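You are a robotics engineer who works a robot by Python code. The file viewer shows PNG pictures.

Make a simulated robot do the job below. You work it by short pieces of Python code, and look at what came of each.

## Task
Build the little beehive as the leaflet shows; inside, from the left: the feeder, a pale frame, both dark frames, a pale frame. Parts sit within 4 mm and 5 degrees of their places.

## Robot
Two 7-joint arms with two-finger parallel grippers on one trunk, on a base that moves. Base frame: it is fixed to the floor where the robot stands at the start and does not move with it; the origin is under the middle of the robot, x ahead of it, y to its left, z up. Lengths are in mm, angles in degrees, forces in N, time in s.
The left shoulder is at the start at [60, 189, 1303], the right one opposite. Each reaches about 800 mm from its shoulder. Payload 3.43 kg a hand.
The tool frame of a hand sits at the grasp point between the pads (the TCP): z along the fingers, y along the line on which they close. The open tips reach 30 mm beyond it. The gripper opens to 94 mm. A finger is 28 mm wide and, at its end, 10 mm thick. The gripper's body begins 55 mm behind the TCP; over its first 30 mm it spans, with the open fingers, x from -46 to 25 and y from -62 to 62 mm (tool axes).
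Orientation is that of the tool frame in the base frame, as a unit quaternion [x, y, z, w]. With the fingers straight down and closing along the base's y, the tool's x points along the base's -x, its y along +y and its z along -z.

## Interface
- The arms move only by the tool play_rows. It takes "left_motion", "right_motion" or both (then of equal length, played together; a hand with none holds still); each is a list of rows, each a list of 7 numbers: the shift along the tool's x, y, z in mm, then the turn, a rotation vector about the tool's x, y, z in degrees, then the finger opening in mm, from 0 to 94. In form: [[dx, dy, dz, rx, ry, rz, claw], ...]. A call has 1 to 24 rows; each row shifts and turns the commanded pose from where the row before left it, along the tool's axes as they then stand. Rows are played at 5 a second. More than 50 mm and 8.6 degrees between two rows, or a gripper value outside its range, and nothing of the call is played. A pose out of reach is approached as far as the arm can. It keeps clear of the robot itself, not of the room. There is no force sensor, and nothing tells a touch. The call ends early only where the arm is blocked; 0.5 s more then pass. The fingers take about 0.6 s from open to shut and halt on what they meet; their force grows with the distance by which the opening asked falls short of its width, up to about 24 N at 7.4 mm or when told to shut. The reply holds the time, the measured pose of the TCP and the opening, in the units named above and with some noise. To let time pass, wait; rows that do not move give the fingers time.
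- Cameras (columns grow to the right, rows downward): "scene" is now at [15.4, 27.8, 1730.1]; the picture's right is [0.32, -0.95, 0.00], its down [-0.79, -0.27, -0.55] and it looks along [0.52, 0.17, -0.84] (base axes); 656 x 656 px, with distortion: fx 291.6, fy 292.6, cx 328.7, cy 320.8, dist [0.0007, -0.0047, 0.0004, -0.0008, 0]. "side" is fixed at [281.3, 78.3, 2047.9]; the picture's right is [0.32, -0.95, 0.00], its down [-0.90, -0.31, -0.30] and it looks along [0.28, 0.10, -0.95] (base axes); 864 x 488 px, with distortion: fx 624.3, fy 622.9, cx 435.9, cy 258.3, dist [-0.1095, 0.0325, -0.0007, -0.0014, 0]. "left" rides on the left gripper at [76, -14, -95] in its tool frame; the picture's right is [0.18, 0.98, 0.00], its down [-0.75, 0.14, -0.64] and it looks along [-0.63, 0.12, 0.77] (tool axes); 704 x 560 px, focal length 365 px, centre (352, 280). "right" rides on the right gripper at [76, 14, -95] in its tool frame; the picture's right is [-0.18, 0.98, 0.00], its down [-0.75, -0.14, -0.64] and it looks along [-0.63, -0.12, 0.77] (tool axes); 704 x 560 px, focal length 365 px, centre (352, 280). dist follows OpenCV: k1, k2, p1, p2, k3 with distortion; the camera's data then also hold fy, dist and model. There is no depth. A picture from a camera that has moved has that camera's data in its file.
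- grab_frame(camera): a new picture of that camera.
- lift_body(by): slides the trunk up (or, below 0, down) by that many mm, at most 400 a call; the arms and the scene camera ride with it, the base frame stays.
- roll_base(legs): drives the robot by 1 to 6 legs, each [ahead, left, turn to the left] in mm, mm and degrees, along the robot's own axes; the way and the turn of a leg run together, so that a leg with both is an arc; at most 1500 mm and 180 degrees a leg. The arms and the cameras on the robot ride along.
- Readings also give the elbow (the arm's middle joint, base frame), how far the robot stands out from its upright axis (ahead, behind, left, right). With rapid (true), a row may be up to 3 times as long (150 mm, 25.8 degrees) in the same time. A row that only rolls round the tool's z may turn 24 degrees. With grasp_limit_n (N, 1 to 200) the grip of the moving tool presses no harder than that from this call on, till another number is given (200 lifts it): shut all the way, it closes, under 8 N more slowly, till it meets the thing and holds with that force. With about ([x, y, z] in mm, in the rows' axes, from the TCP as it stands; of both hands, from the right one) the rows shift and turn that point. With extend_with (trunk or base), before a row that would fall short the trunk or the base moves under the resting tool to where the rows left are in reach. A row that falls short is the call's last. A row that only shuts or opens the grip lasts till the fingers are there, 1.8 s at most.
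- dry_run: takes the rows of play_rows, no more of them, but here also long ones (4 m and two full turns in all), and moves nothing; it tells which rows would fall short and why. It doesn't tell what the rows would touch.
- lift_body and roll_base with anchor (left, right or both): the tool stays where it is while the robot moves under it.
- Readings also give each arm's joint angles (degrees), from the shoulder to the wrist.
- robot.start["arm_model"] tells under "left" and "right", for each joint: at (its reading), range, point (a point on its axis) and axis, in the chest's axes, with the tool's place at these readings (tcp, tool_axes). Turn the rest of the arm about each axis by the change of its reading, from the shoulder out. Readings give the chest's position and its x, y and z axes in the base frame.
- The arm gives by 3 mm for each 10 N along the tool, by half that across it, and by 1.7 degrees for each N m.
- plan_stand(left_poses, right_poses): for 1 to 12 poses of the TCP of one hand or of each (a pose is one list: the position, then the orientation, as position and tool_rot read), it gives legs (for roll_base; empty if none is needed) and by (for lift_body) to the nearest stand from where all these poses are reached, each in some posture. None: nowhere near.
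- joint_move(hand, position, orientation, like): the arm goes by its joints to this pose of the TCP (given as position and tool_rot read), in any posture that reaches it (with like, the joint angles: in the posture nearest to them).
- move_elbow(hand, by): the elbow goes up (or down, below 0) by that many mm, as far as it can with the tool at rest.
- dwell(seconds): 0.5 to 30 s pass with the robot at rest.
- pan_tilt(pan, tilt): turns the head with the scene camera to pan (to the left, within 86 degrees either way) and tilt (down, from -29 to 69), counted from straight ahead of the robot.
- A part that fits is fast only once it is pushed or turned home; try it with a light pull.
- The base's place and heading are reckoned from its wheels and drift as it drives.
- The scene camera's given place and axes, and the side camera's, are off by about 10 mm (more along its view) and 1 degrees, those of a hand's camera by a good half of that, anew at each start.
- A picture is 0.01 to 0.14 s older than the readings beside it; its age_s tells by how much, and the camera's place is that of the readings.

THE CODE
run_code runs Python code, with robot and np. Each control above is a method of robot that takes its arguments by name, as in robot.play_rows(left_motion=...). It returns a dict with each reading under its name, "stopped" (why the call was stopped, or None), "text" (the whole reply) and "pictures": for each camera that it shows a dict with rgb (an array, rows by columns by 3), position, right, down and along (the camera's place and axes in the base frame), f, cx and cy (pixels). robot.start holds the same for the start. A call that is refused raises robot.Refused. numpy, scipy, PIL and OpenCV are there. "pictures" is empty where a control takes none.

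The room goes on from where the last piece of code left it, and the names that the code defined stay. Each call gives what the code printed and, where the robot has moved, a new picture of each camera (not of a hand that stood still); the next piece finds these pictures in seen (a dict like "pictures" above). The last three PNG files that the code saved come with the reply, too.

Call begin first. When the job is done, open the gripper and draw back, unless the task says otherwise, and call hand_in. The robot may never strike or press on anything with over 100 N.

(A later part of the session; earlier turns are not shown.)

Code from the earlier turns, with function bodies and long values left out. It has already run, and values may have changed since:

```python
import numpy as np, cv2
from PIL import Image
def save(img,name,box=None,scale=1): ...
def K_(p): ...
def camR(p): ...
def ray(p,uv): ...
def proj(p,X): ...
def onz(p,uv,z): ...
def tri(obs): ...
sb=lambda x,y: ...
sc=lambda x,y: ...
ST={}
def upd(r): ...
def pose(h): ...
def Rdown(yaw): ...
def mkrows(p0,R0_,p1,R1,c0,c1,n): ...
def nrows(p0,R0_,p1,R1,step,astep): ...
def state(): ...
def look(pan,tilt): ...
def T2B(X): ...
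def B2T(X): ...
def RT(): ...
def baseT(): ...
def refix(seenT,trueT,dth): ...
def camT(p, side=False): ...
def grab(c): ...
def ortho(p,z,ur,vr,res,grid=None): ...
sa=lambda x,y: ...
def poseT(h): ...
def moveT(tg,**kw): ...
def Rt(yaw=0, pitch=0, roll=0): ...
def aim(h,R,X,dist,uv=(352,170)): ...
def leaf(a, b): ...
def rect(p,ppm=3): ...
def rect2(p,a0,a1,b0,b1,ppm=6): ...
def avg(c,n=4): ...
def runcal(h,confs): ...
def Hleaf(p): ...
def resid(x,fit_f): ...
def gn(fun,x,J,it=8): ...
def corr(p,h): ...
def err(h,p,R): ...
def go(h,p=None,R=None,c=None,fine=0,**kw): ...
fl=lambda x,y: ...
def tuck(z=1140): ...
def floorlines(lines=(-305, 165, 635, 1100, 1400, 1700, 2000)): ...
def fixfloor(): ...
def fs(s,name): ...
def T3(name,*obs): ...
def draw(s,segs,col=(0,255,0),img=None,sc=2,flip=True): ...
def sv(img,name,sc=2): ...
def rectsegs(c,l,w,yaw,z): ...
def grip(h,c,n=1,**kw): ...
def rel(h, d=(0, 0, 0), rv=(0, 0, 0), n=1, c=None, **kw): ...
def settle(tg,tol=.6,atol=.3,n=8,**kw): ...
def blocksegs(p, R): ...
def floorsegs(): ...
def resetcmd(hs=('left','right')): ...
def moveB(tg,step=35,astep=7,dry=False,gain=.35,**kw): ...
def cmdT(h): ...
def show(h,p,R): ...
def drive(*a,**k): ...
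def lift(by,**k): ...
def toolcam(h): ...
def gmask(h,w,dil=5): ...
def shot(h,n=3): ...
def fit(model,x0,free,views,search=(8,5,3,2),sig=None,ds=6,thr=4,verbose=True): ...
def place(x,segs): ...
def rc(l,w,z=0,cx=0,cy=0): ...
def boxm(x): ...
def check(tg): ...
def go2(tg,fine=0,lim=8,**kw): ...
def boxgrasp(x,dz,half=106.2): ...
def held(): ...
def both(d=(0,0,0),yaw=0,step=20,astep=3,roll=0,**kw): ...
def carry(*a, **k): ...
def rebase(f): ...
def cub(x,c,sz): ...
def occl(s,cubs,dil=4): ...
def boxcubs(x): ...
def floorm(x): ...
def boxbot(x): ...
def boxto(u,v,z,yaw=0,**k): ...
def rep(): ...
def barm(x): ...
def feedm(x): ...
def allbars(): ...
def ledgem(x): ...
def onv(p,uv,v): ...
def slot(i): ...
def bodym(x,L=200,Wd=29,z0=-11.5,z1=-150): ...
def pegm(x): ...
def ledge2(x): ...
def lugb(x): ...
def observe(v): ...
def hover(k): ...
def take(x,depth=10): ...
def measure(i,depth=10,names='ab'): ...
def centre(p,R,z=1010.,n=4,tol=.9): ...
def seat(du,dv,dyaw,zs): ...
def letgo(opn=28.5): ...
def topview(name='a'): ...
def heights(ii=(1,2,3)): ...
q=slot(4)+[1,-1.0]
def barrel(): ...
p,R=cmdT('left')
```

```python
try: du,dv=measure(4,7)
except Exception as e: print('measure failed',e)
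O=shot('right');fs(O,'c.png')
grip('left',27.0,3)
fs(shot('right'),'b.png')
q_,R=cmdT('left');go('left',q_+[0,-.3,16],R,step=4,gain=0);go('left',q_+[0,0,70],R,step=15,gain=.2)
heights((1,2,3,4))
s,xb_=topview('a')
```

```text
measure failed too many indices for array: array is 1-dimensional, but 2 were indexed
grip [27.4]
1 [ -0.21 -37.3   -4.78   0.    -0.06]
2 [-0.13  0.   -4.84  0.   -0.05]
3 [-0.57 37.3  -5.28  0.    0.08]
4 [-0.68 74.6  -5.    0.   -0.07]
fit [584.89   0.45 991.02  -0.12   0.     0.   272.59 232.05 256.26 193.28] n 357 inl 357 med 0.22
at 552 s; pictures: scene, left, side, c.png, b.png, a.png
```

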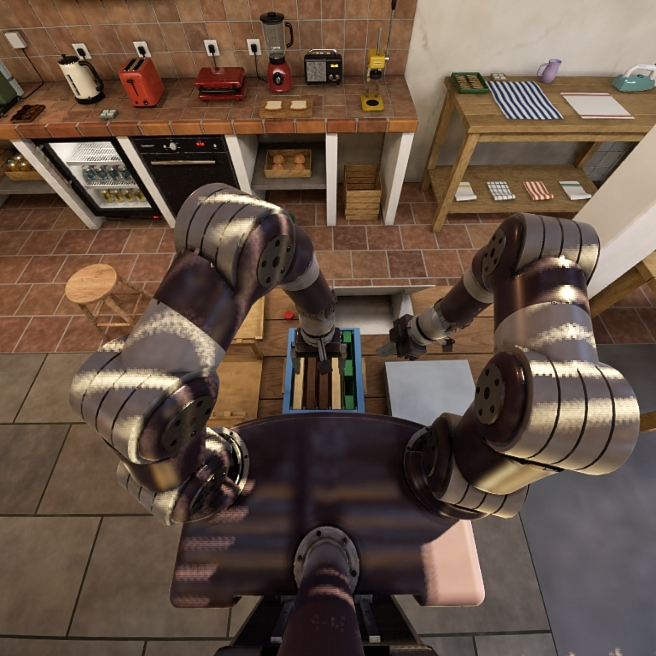

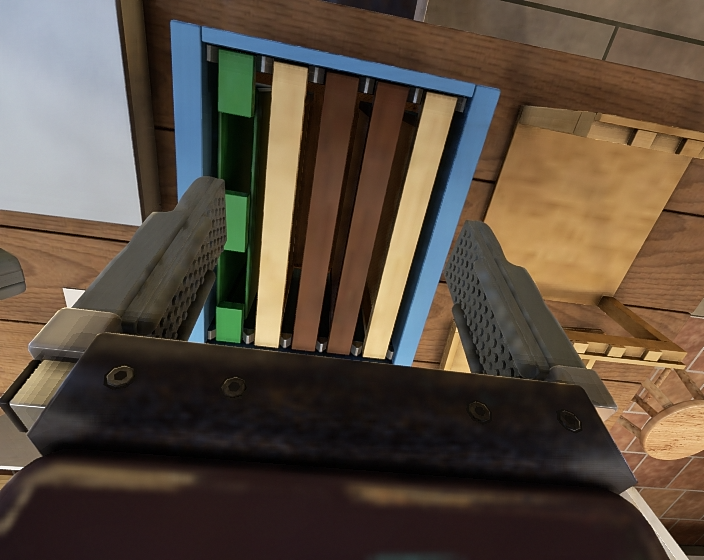

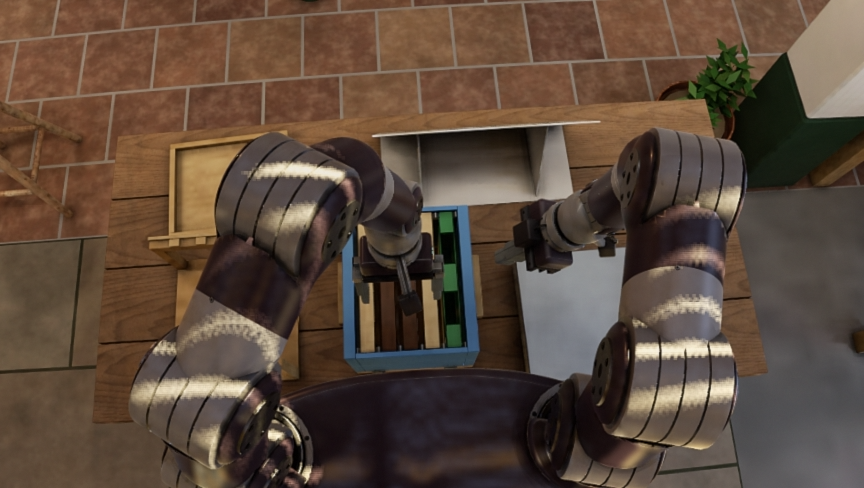

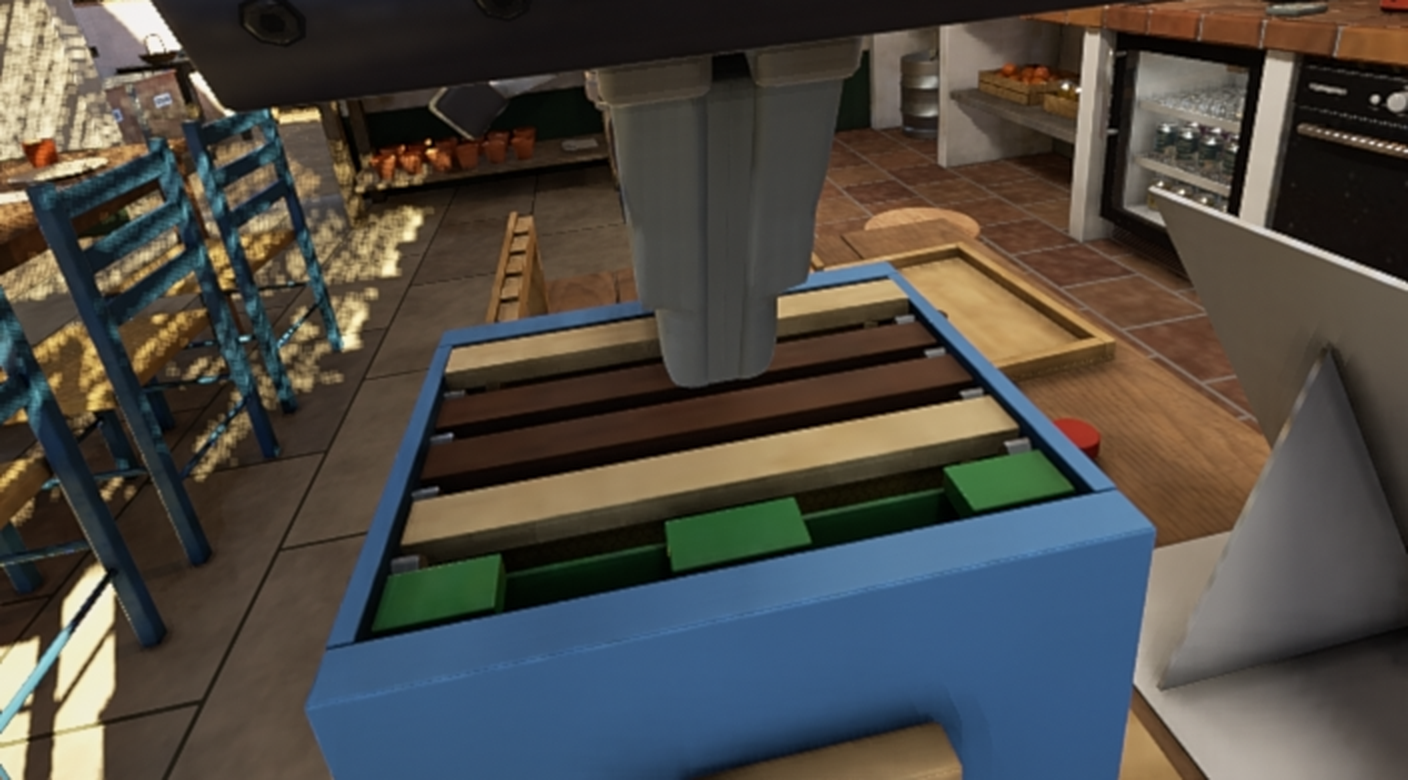

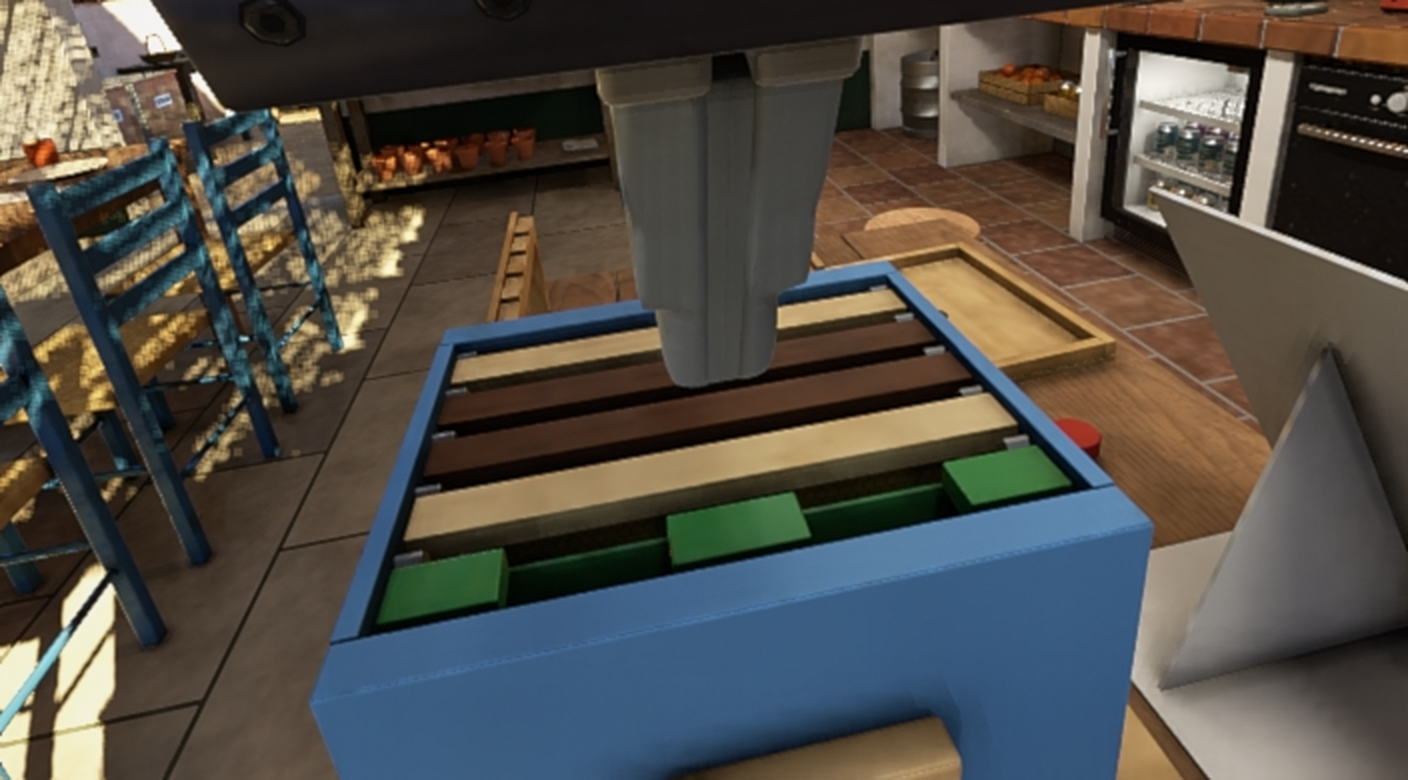

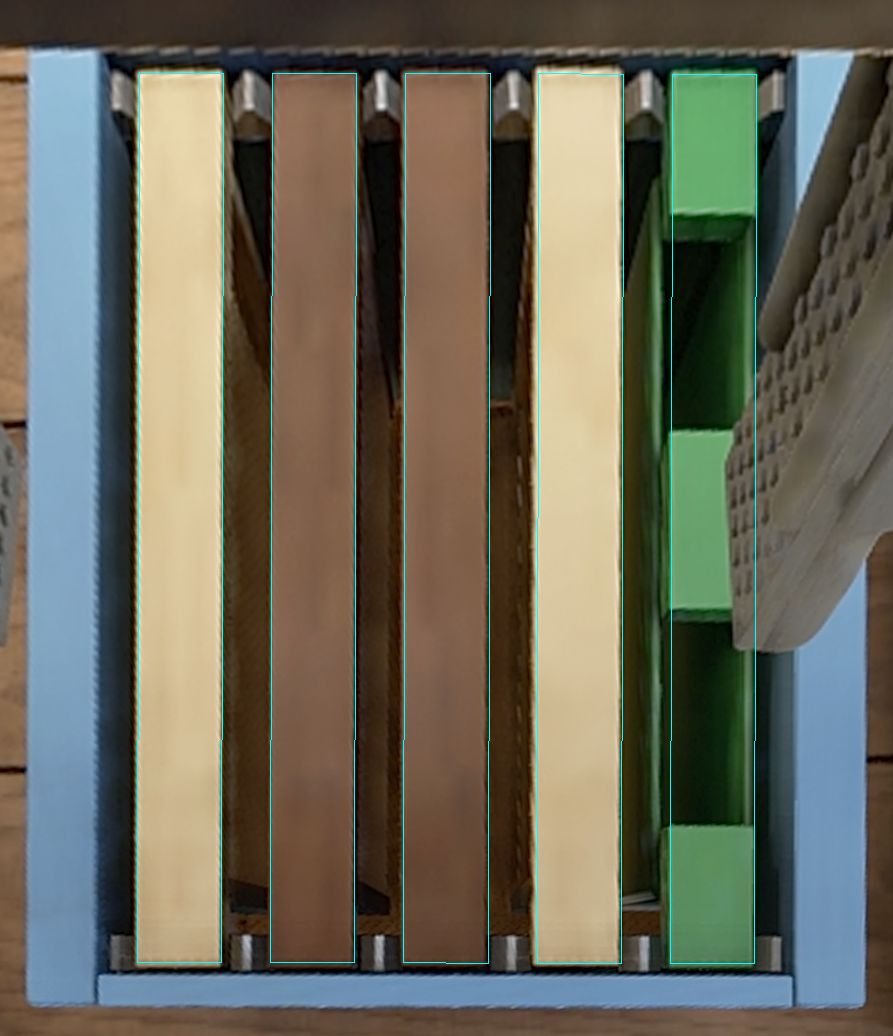

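```python
go2({'left':([600,200,1040],Rt(0,-8),94),'right':([600,-200,1040],Rt(0,-8),94)})
sl,sr=shot('left'),shot('right')
def oo(s,v0,v1): return ortho(s,826,(420,760),(v0,v1),.35)
a=oo(sl,80,170);b=oo(sr,-170,-80)
im=np.hstack([a,b]);Image.fromarray(np.clip((im/255.)**.7*255,0,255).astype(np.uint8)).save('a.png')
fs(sl,'b.png');fs(sr,'c.png')
```

```text
at 556 s; pictures: scene, right, left, side, a.png, b.png, c.png
```

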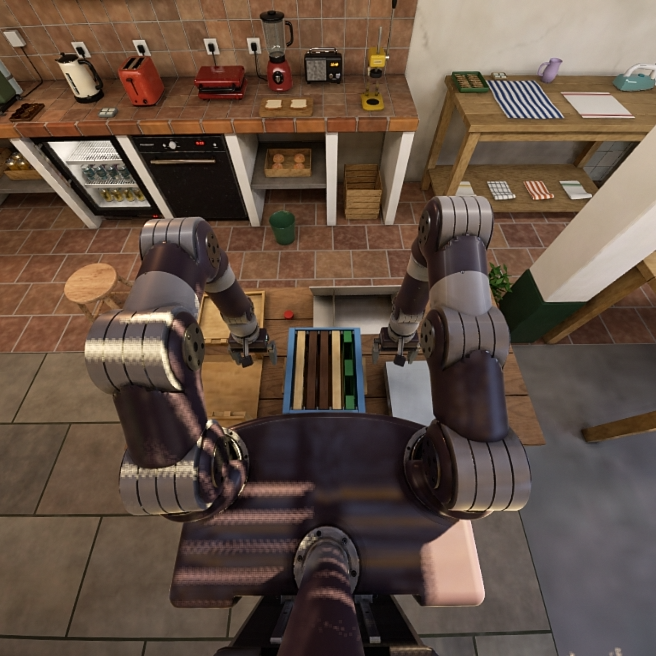

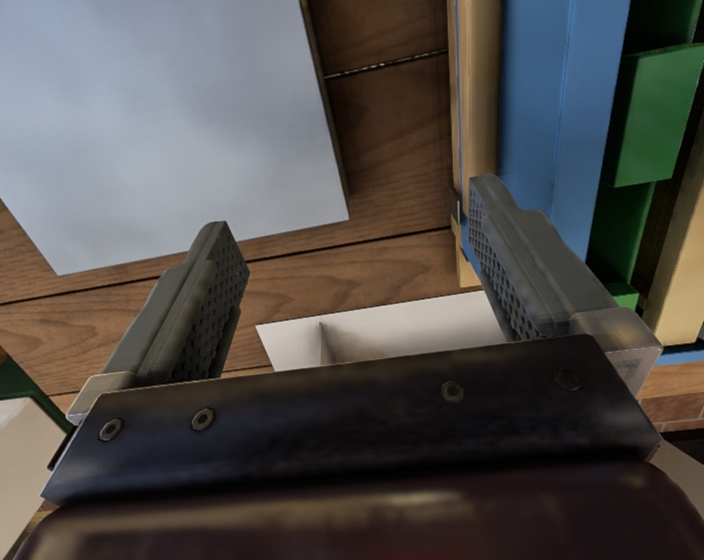

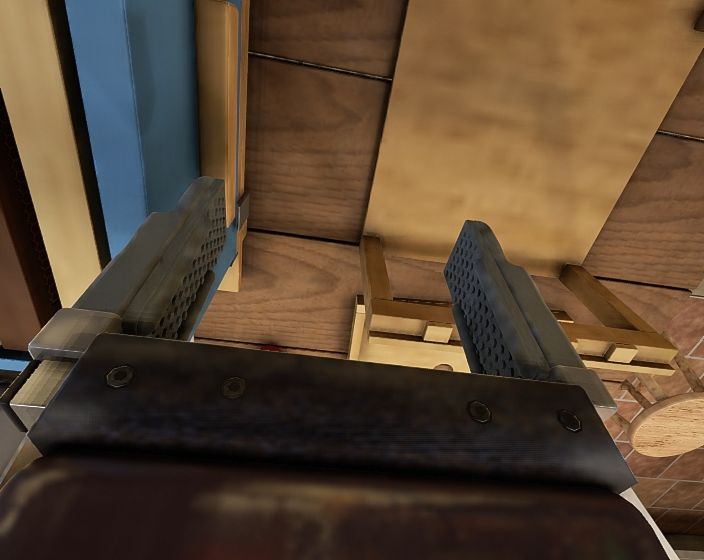

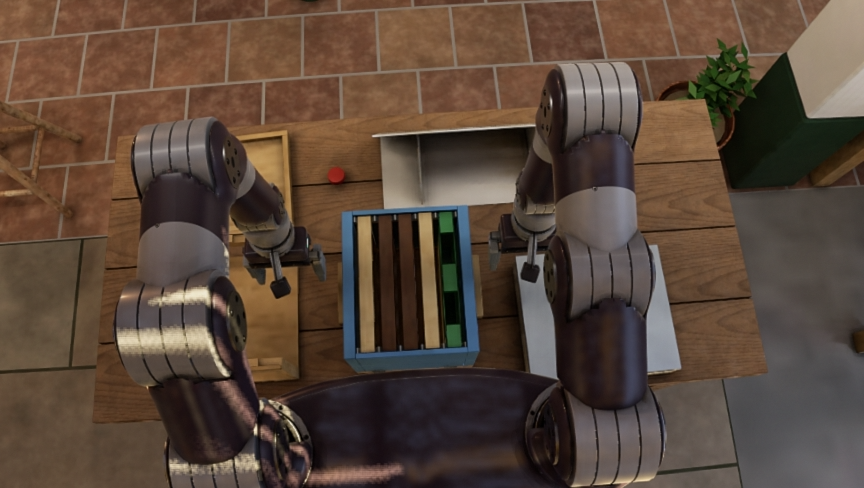

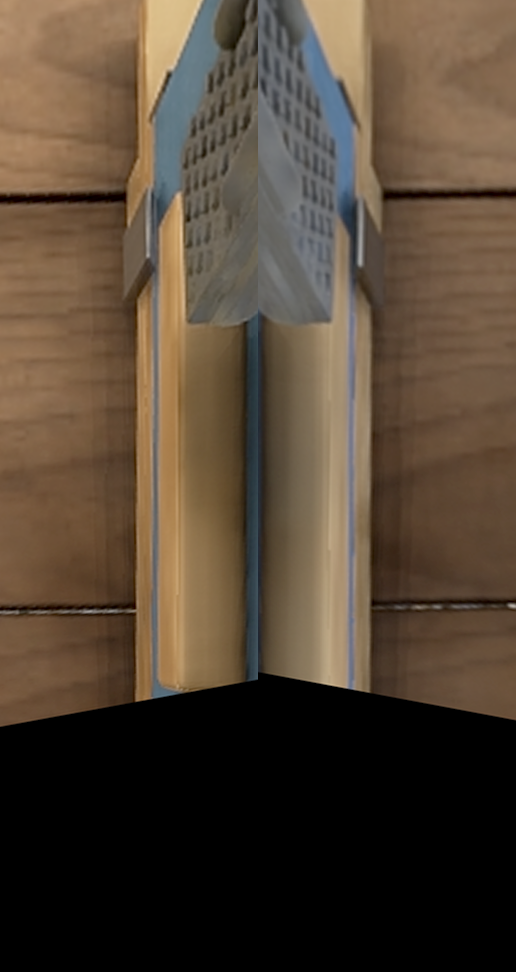

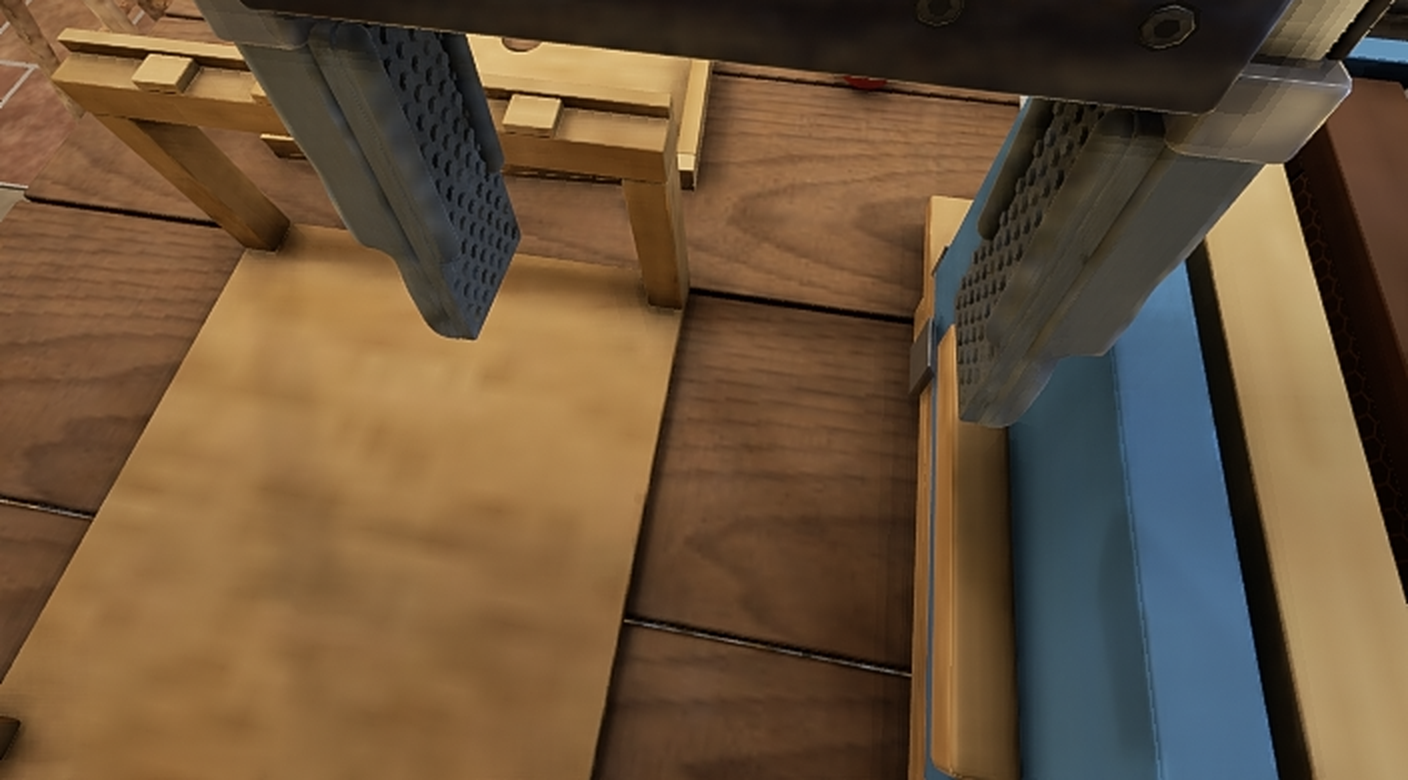

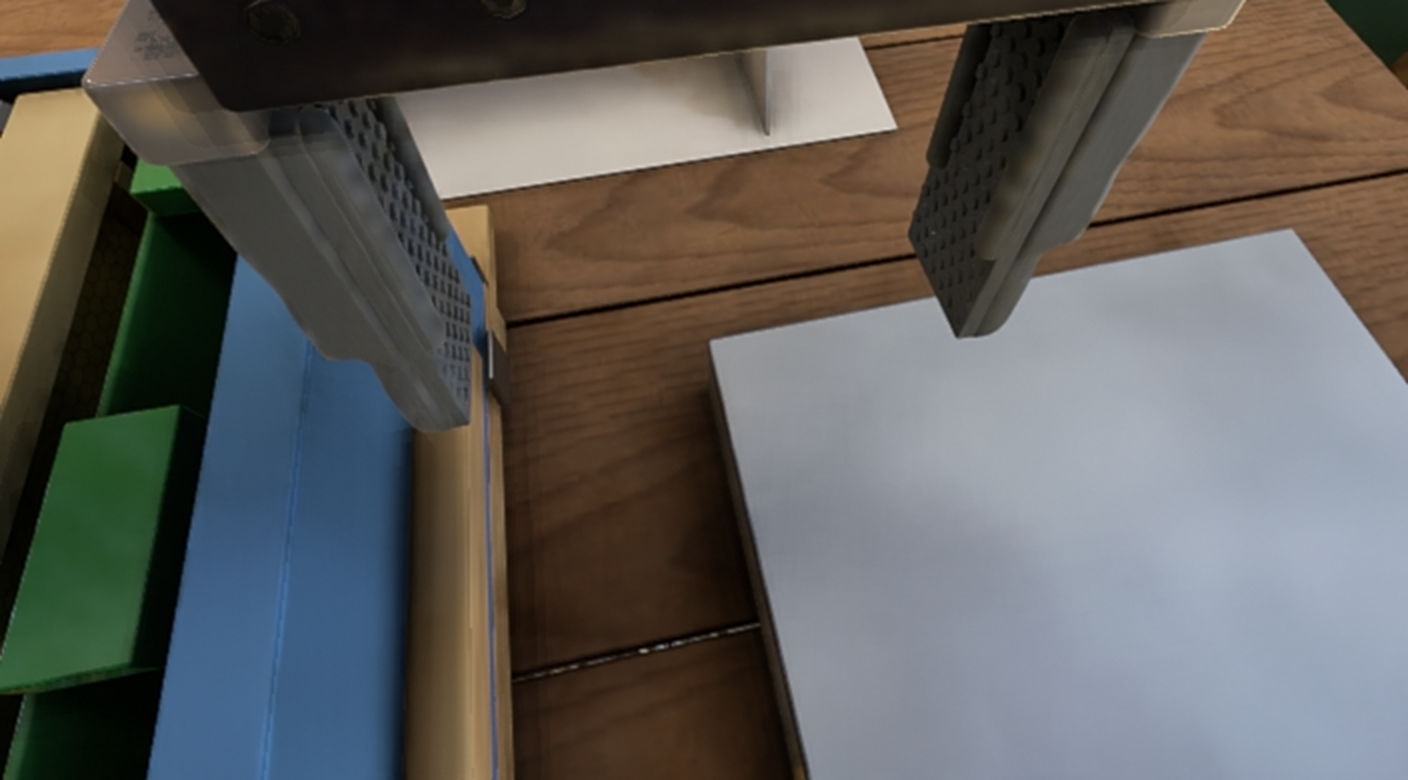

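```python
go2({'left':([560,190,1140],Rt(0),None),'right':([560,-190,1140],Rt(0),None)})
tuck(1140)
drive(20,0,0)
look(75,45);state()
```

```text
base T [23.87 -1.53 -0.02]
left B [ 359.7  149.5 1140.4] T [ 314.58  179.91 1140.4 ] grip 94.2 j [-1.8, 16.3, 35.5, 127.1, -1.5, 0.9, 3.6]
right B [ 553.5 -152.  1140.6] T [ 317.78 -178.49 1140.6 ] grip 93.7 j [-2.9, 40.6, -2.9, 147.9, -0.2, -5.5, 2.8]
base [210.4, -159.0, 32.1] T [23.79 -1.48] out [365.0, 265.0, 256.0, 258.0] trunk [-965.0, 25.0] t 563.2
at 563 s; pictures: scene, right, left, side
```

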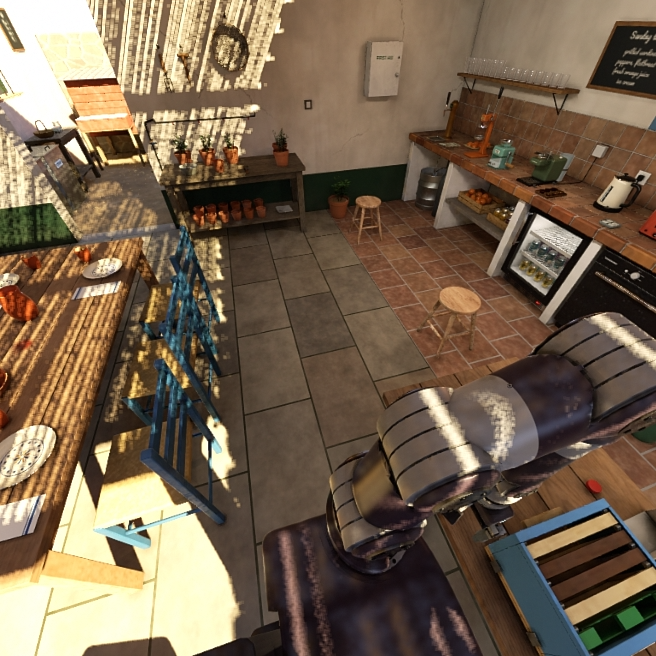

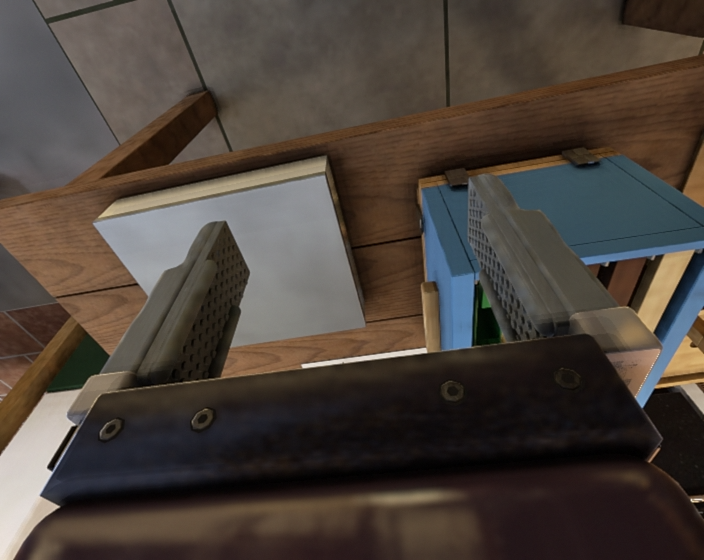

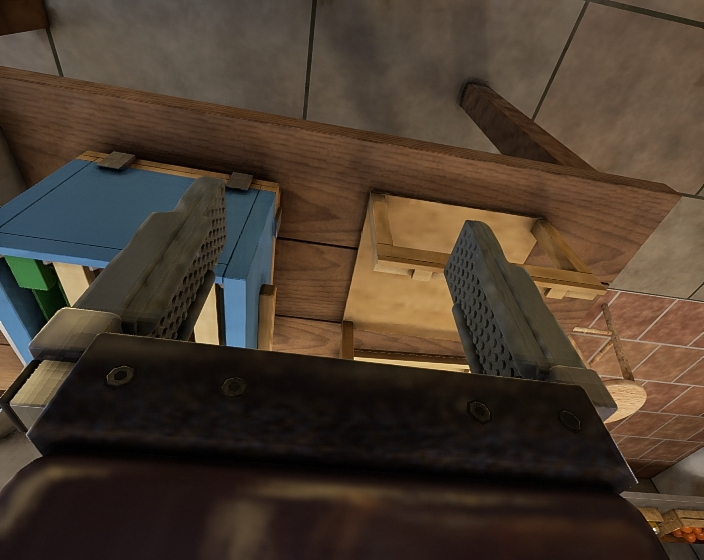

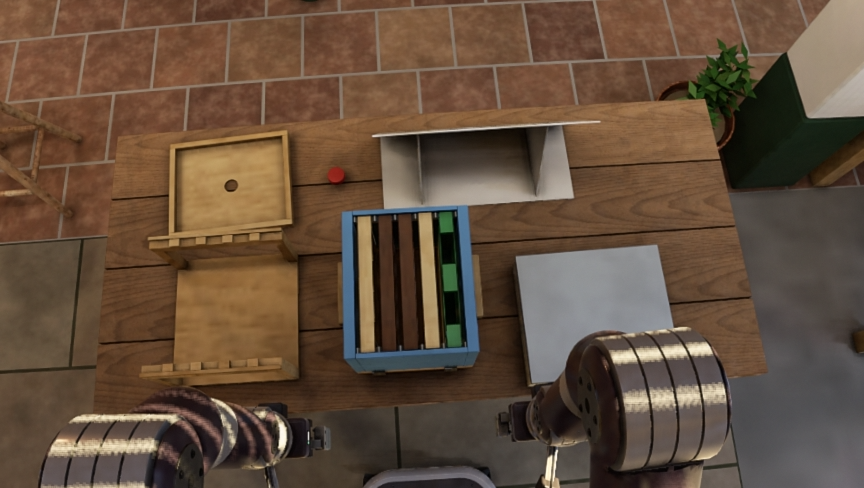

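```python
drive(20,1030,0)
drive(500,1030,-90)
fixfloor()
look(0,60);state()
```

```text
base T [  21.49 1016.65    0.28]
base T [ 491.26 1030.38  -88.92]
angle 3.554065544714618 n 103 du [20. 15. 15. 28. 28. 27. 16. 17. 29. 27. 13. 27. 28. 15. 15. 16. 27. 16. 29. 29. 31. 17. 15. 18. 29. 80. 28. 17. 67. 31. 17. 16. 16. 18. 14. 44. 28. 29. 30.]
fixed [ 517.86 1030.38  -92.48]
left B [ 368.   817.3 1140.4] T [ 685.93  729.44 1140.4 ] grip 94.2 j [-1.8, 16.3, 35.5, 127.1, -1.5, 0.9, 3.6]
right B [  70.9  616.3 1139.2] T [ 327.39  740.05 1139.2 ] grip 93.7 j [-2.9, 40.6, -2.9, 147.9, -0.2, -5.5, 2.8]
base [55.8, 963.2, -56.6] T [ 517.94 1030.33] out [365.0, 255.0, 258.0, 267.0] trunk [-965.0, 25.0] t 577.5
at 578 s; pictures: scene, right, left, side
```

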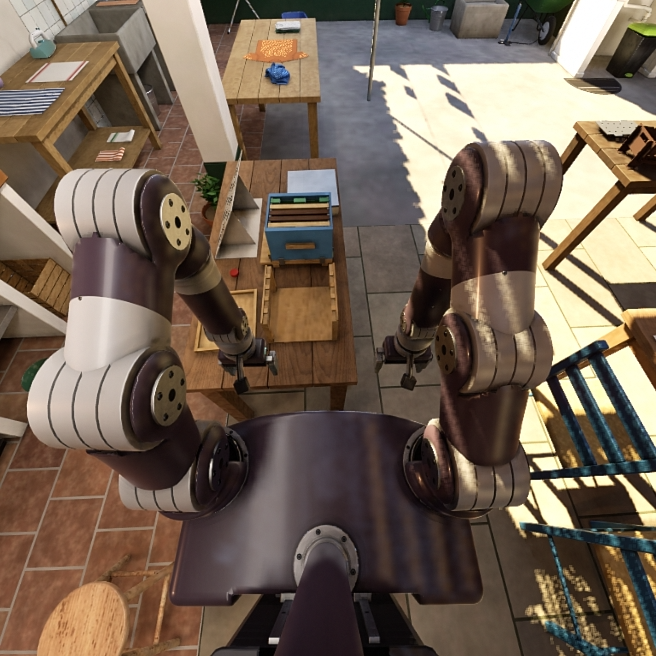

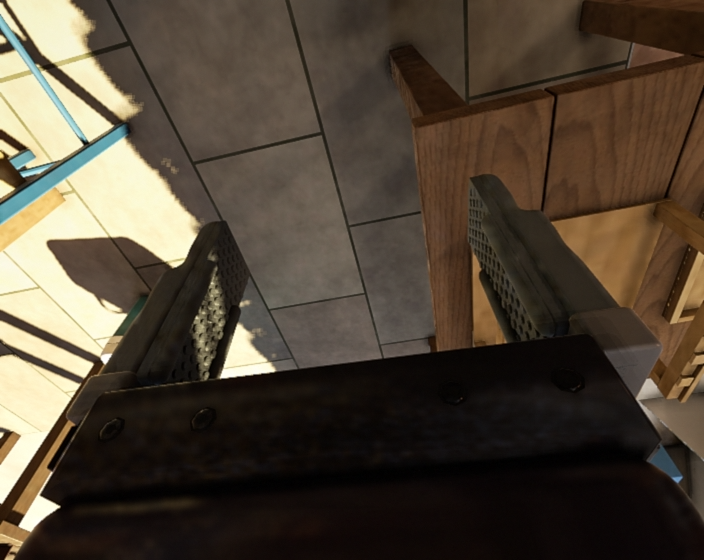

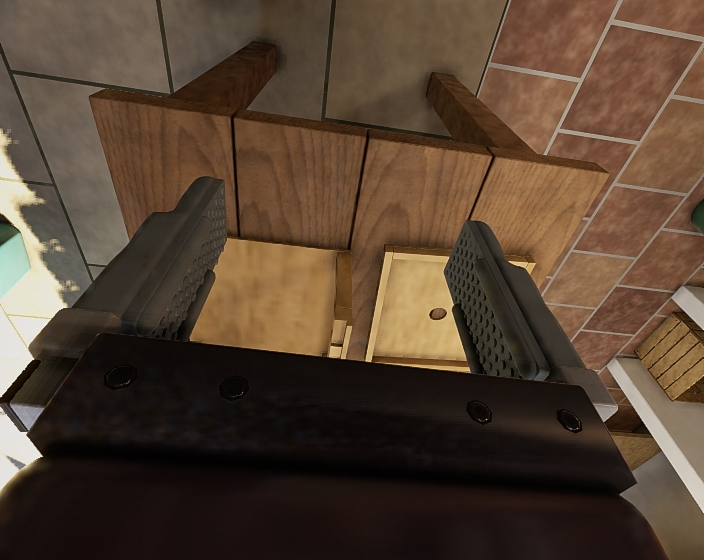

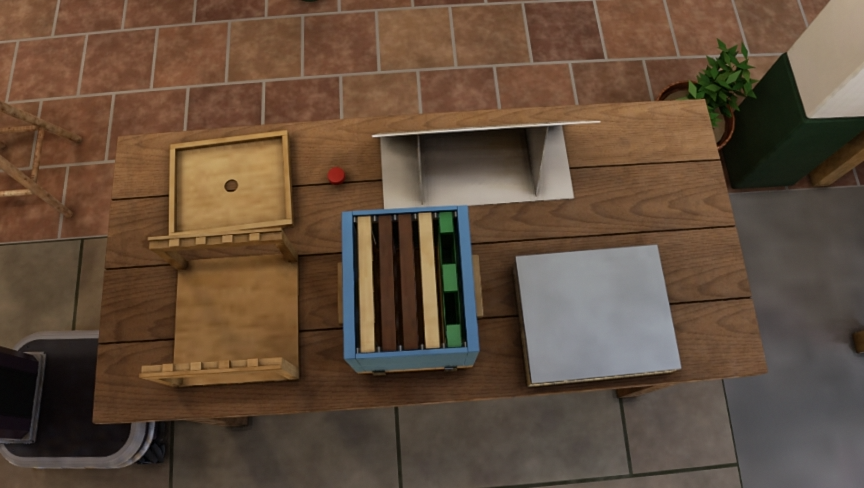

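```python
s=shot('left')
A=onz(s,(90,96),775);B=onz(s,(609,172),775);print(A,B)
drive(905,1010,-90)
fixfloor()
sl,sr=shot('left'),shot('right')
save(ortho(sr,775,(350,1100),(100,800),1,100),'a.png');save(ortho(sl,775,(350,1100),(100,800),1,100),'b.png');state()
```

```text
[391.77 660.12 775.  ] [1047.33  662.13  775.  ]
base T [ 893.76 1007.76  -89.28]
angle 0.1265622224633205 n 114 du [ 74.  -5.  58.   2.  -4.   8.   7.  10.   8.  10.  -3.  -4.  61.  10.  -1.   9.  -3.   8.  -4.  -2.  -2.  12.  -4.   9.  10.  10.  -6.  -6. -54. -26. -60.
 -47. -11.   5. -74. -47.   4.   3.  -7. -34.   4.  -9. -10.  -9.   3. -11.  -5.   4.   6.   4. -10.]
fixed [ 892.02 1007.76  -89.4 ]
left B [ 695.3 1040.4 1141.4] T [1079.53  718.69 1141.4 ] grip 94.2 j [-1.8, 16.3, 35.5, 127.1, -1.4, 0.9, 3.5]
right B [ 408.6  825.1 1140.4] T [ 721.04  712.41 1140.4 ] grip 93.7 j [-3.0, 40.6, -2.9, 147.9, 0.0, -5.4, 2.7]
base [373.9, 1164.6, -53.5] T [ 892.02 1007.76] out [366.0, 256.0, 258.0, 266.0] trunk [-965.0, 25.0] t 580.4
at 580 s; pictures: scene, right, left, side, a.png, b.png
```

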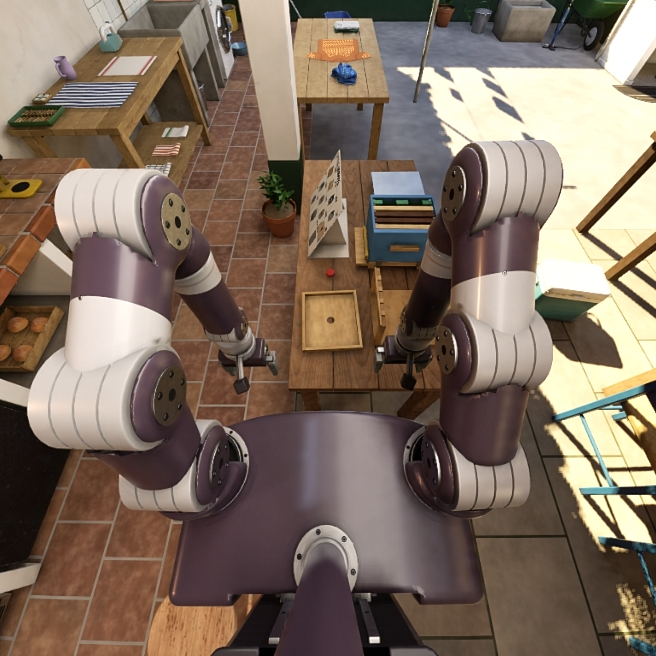

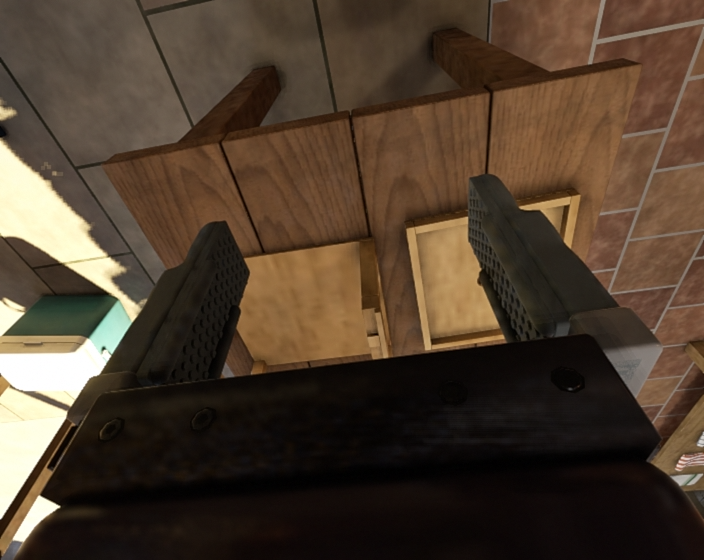

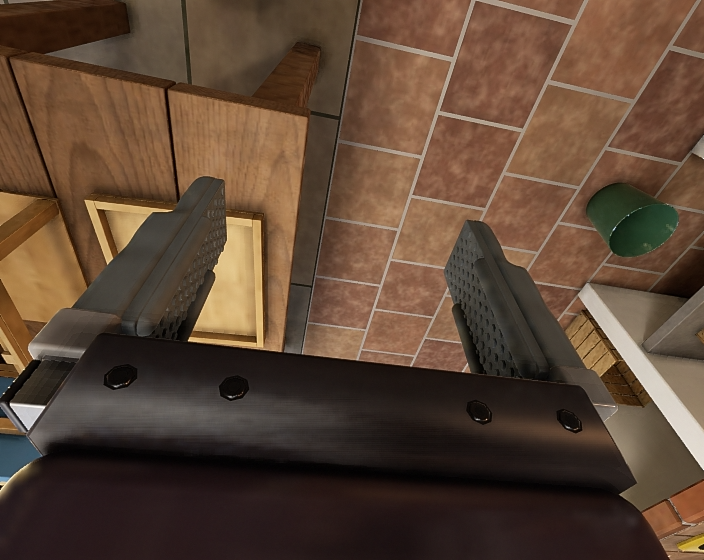

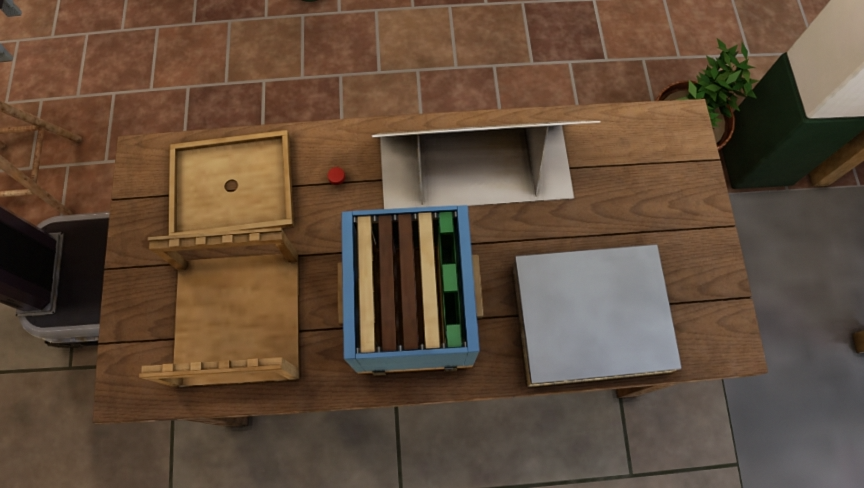

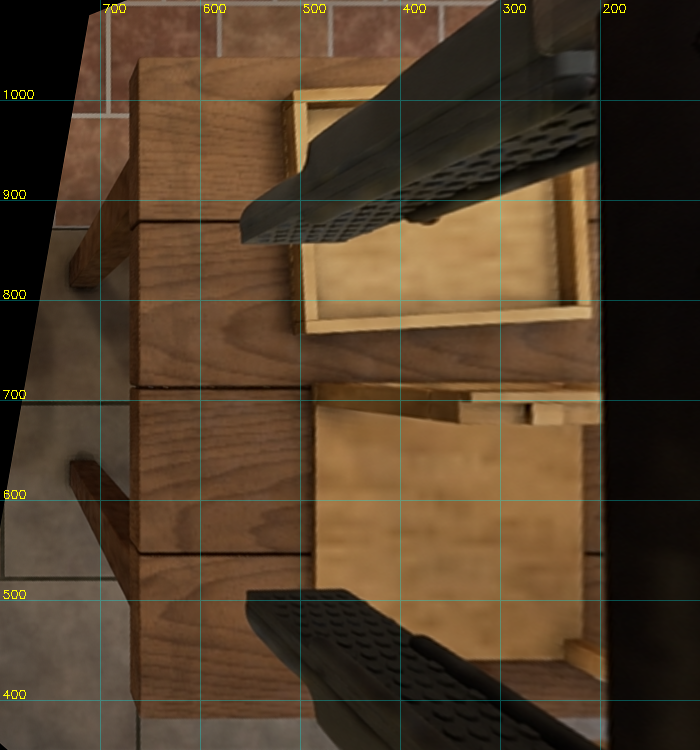

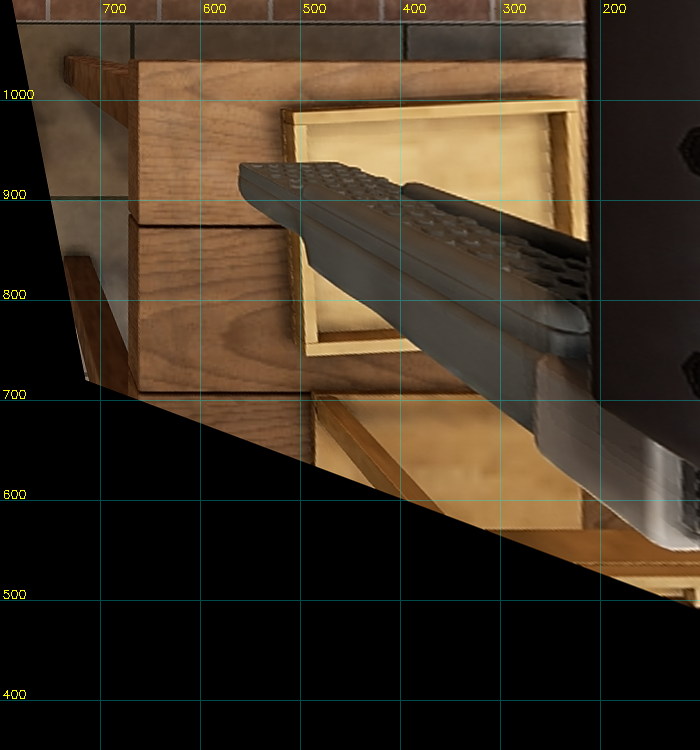

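```python
drive(905,915,-87)
print(ST.get('chest'),[k for k in ST.keys()])
lift(-100)
state()
go2({'left':([985,480,1020],Rt(-87),30),'right':([815,480,1020],Rt(-87),30)})
sl,sr=shot('left'),shot('right');fs(sl,'a.png');fs(sr,'b.png');state()
```

```text
base T [904.12 918.75 -87.  ]
None ['stopped', 'time_s', 'left_position', 'left_tool_rot', 'left_grip_width', 'left_joint angles', 'left_elbow', 'right_position', 'right_tool_rot', 'right_grip_width', 'right_joint angles', 'right_elbow', 'trunk travel left (down, up)', 'robot x, y, heading', 'stands out', 'chest position', 'chest axes', 'head pan, tilt', "left joints allow a turn about the tool's z of", "right joints allow a turn about the tool's z of", 'taken', 'left hand out of reach, approached as far as the arm can', 'right hand out of reach, approached as far as the arm can']
left B [ 762.9  988.5 1041.6] T [1103.85  637.01 1041.6 ] grip 94.2 j [-1.8, 16.4, 35.9, 126.9, -2.0, 0.7, 4.1]
right B [ 486.8  761.7 1041.9] T [ 747.21  615.2  1041.9 ] grip 93.7 j [-3.0, 40.7, -2.5, 147.7, -0.1, -5.8, 2.8]
base [435.9, 1099.6, -51.1] T [904.12 918.75] out [365.0, 254.0, 260.0, 267.0] trunk [-865.0, 125.0] t 584.2
left B [ 760.1  791.4 1020.5] T [ 986.    478.99 1020.5 ] grip 29.9 j [-19.1, 39.0, 23.4, 92.6, 0.1, 24.7, 18.9]
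right B [ 619.7  691.2 1018.9] T [ 813.52  480.16 1018.9 ] grip 29.7 j [-11.1, 53.9, -9.2, 117.9, -0.4, 17.1, 11.2]
base [435.9, 1099.6, -51.1] T [904.12 918.75] out [494.0, 254.0, 272.0, 267.0] trunk [-865.0, 125.0] t 586.4
at 586 s; pictures: scene, right, left, side, a.png, b.png
```

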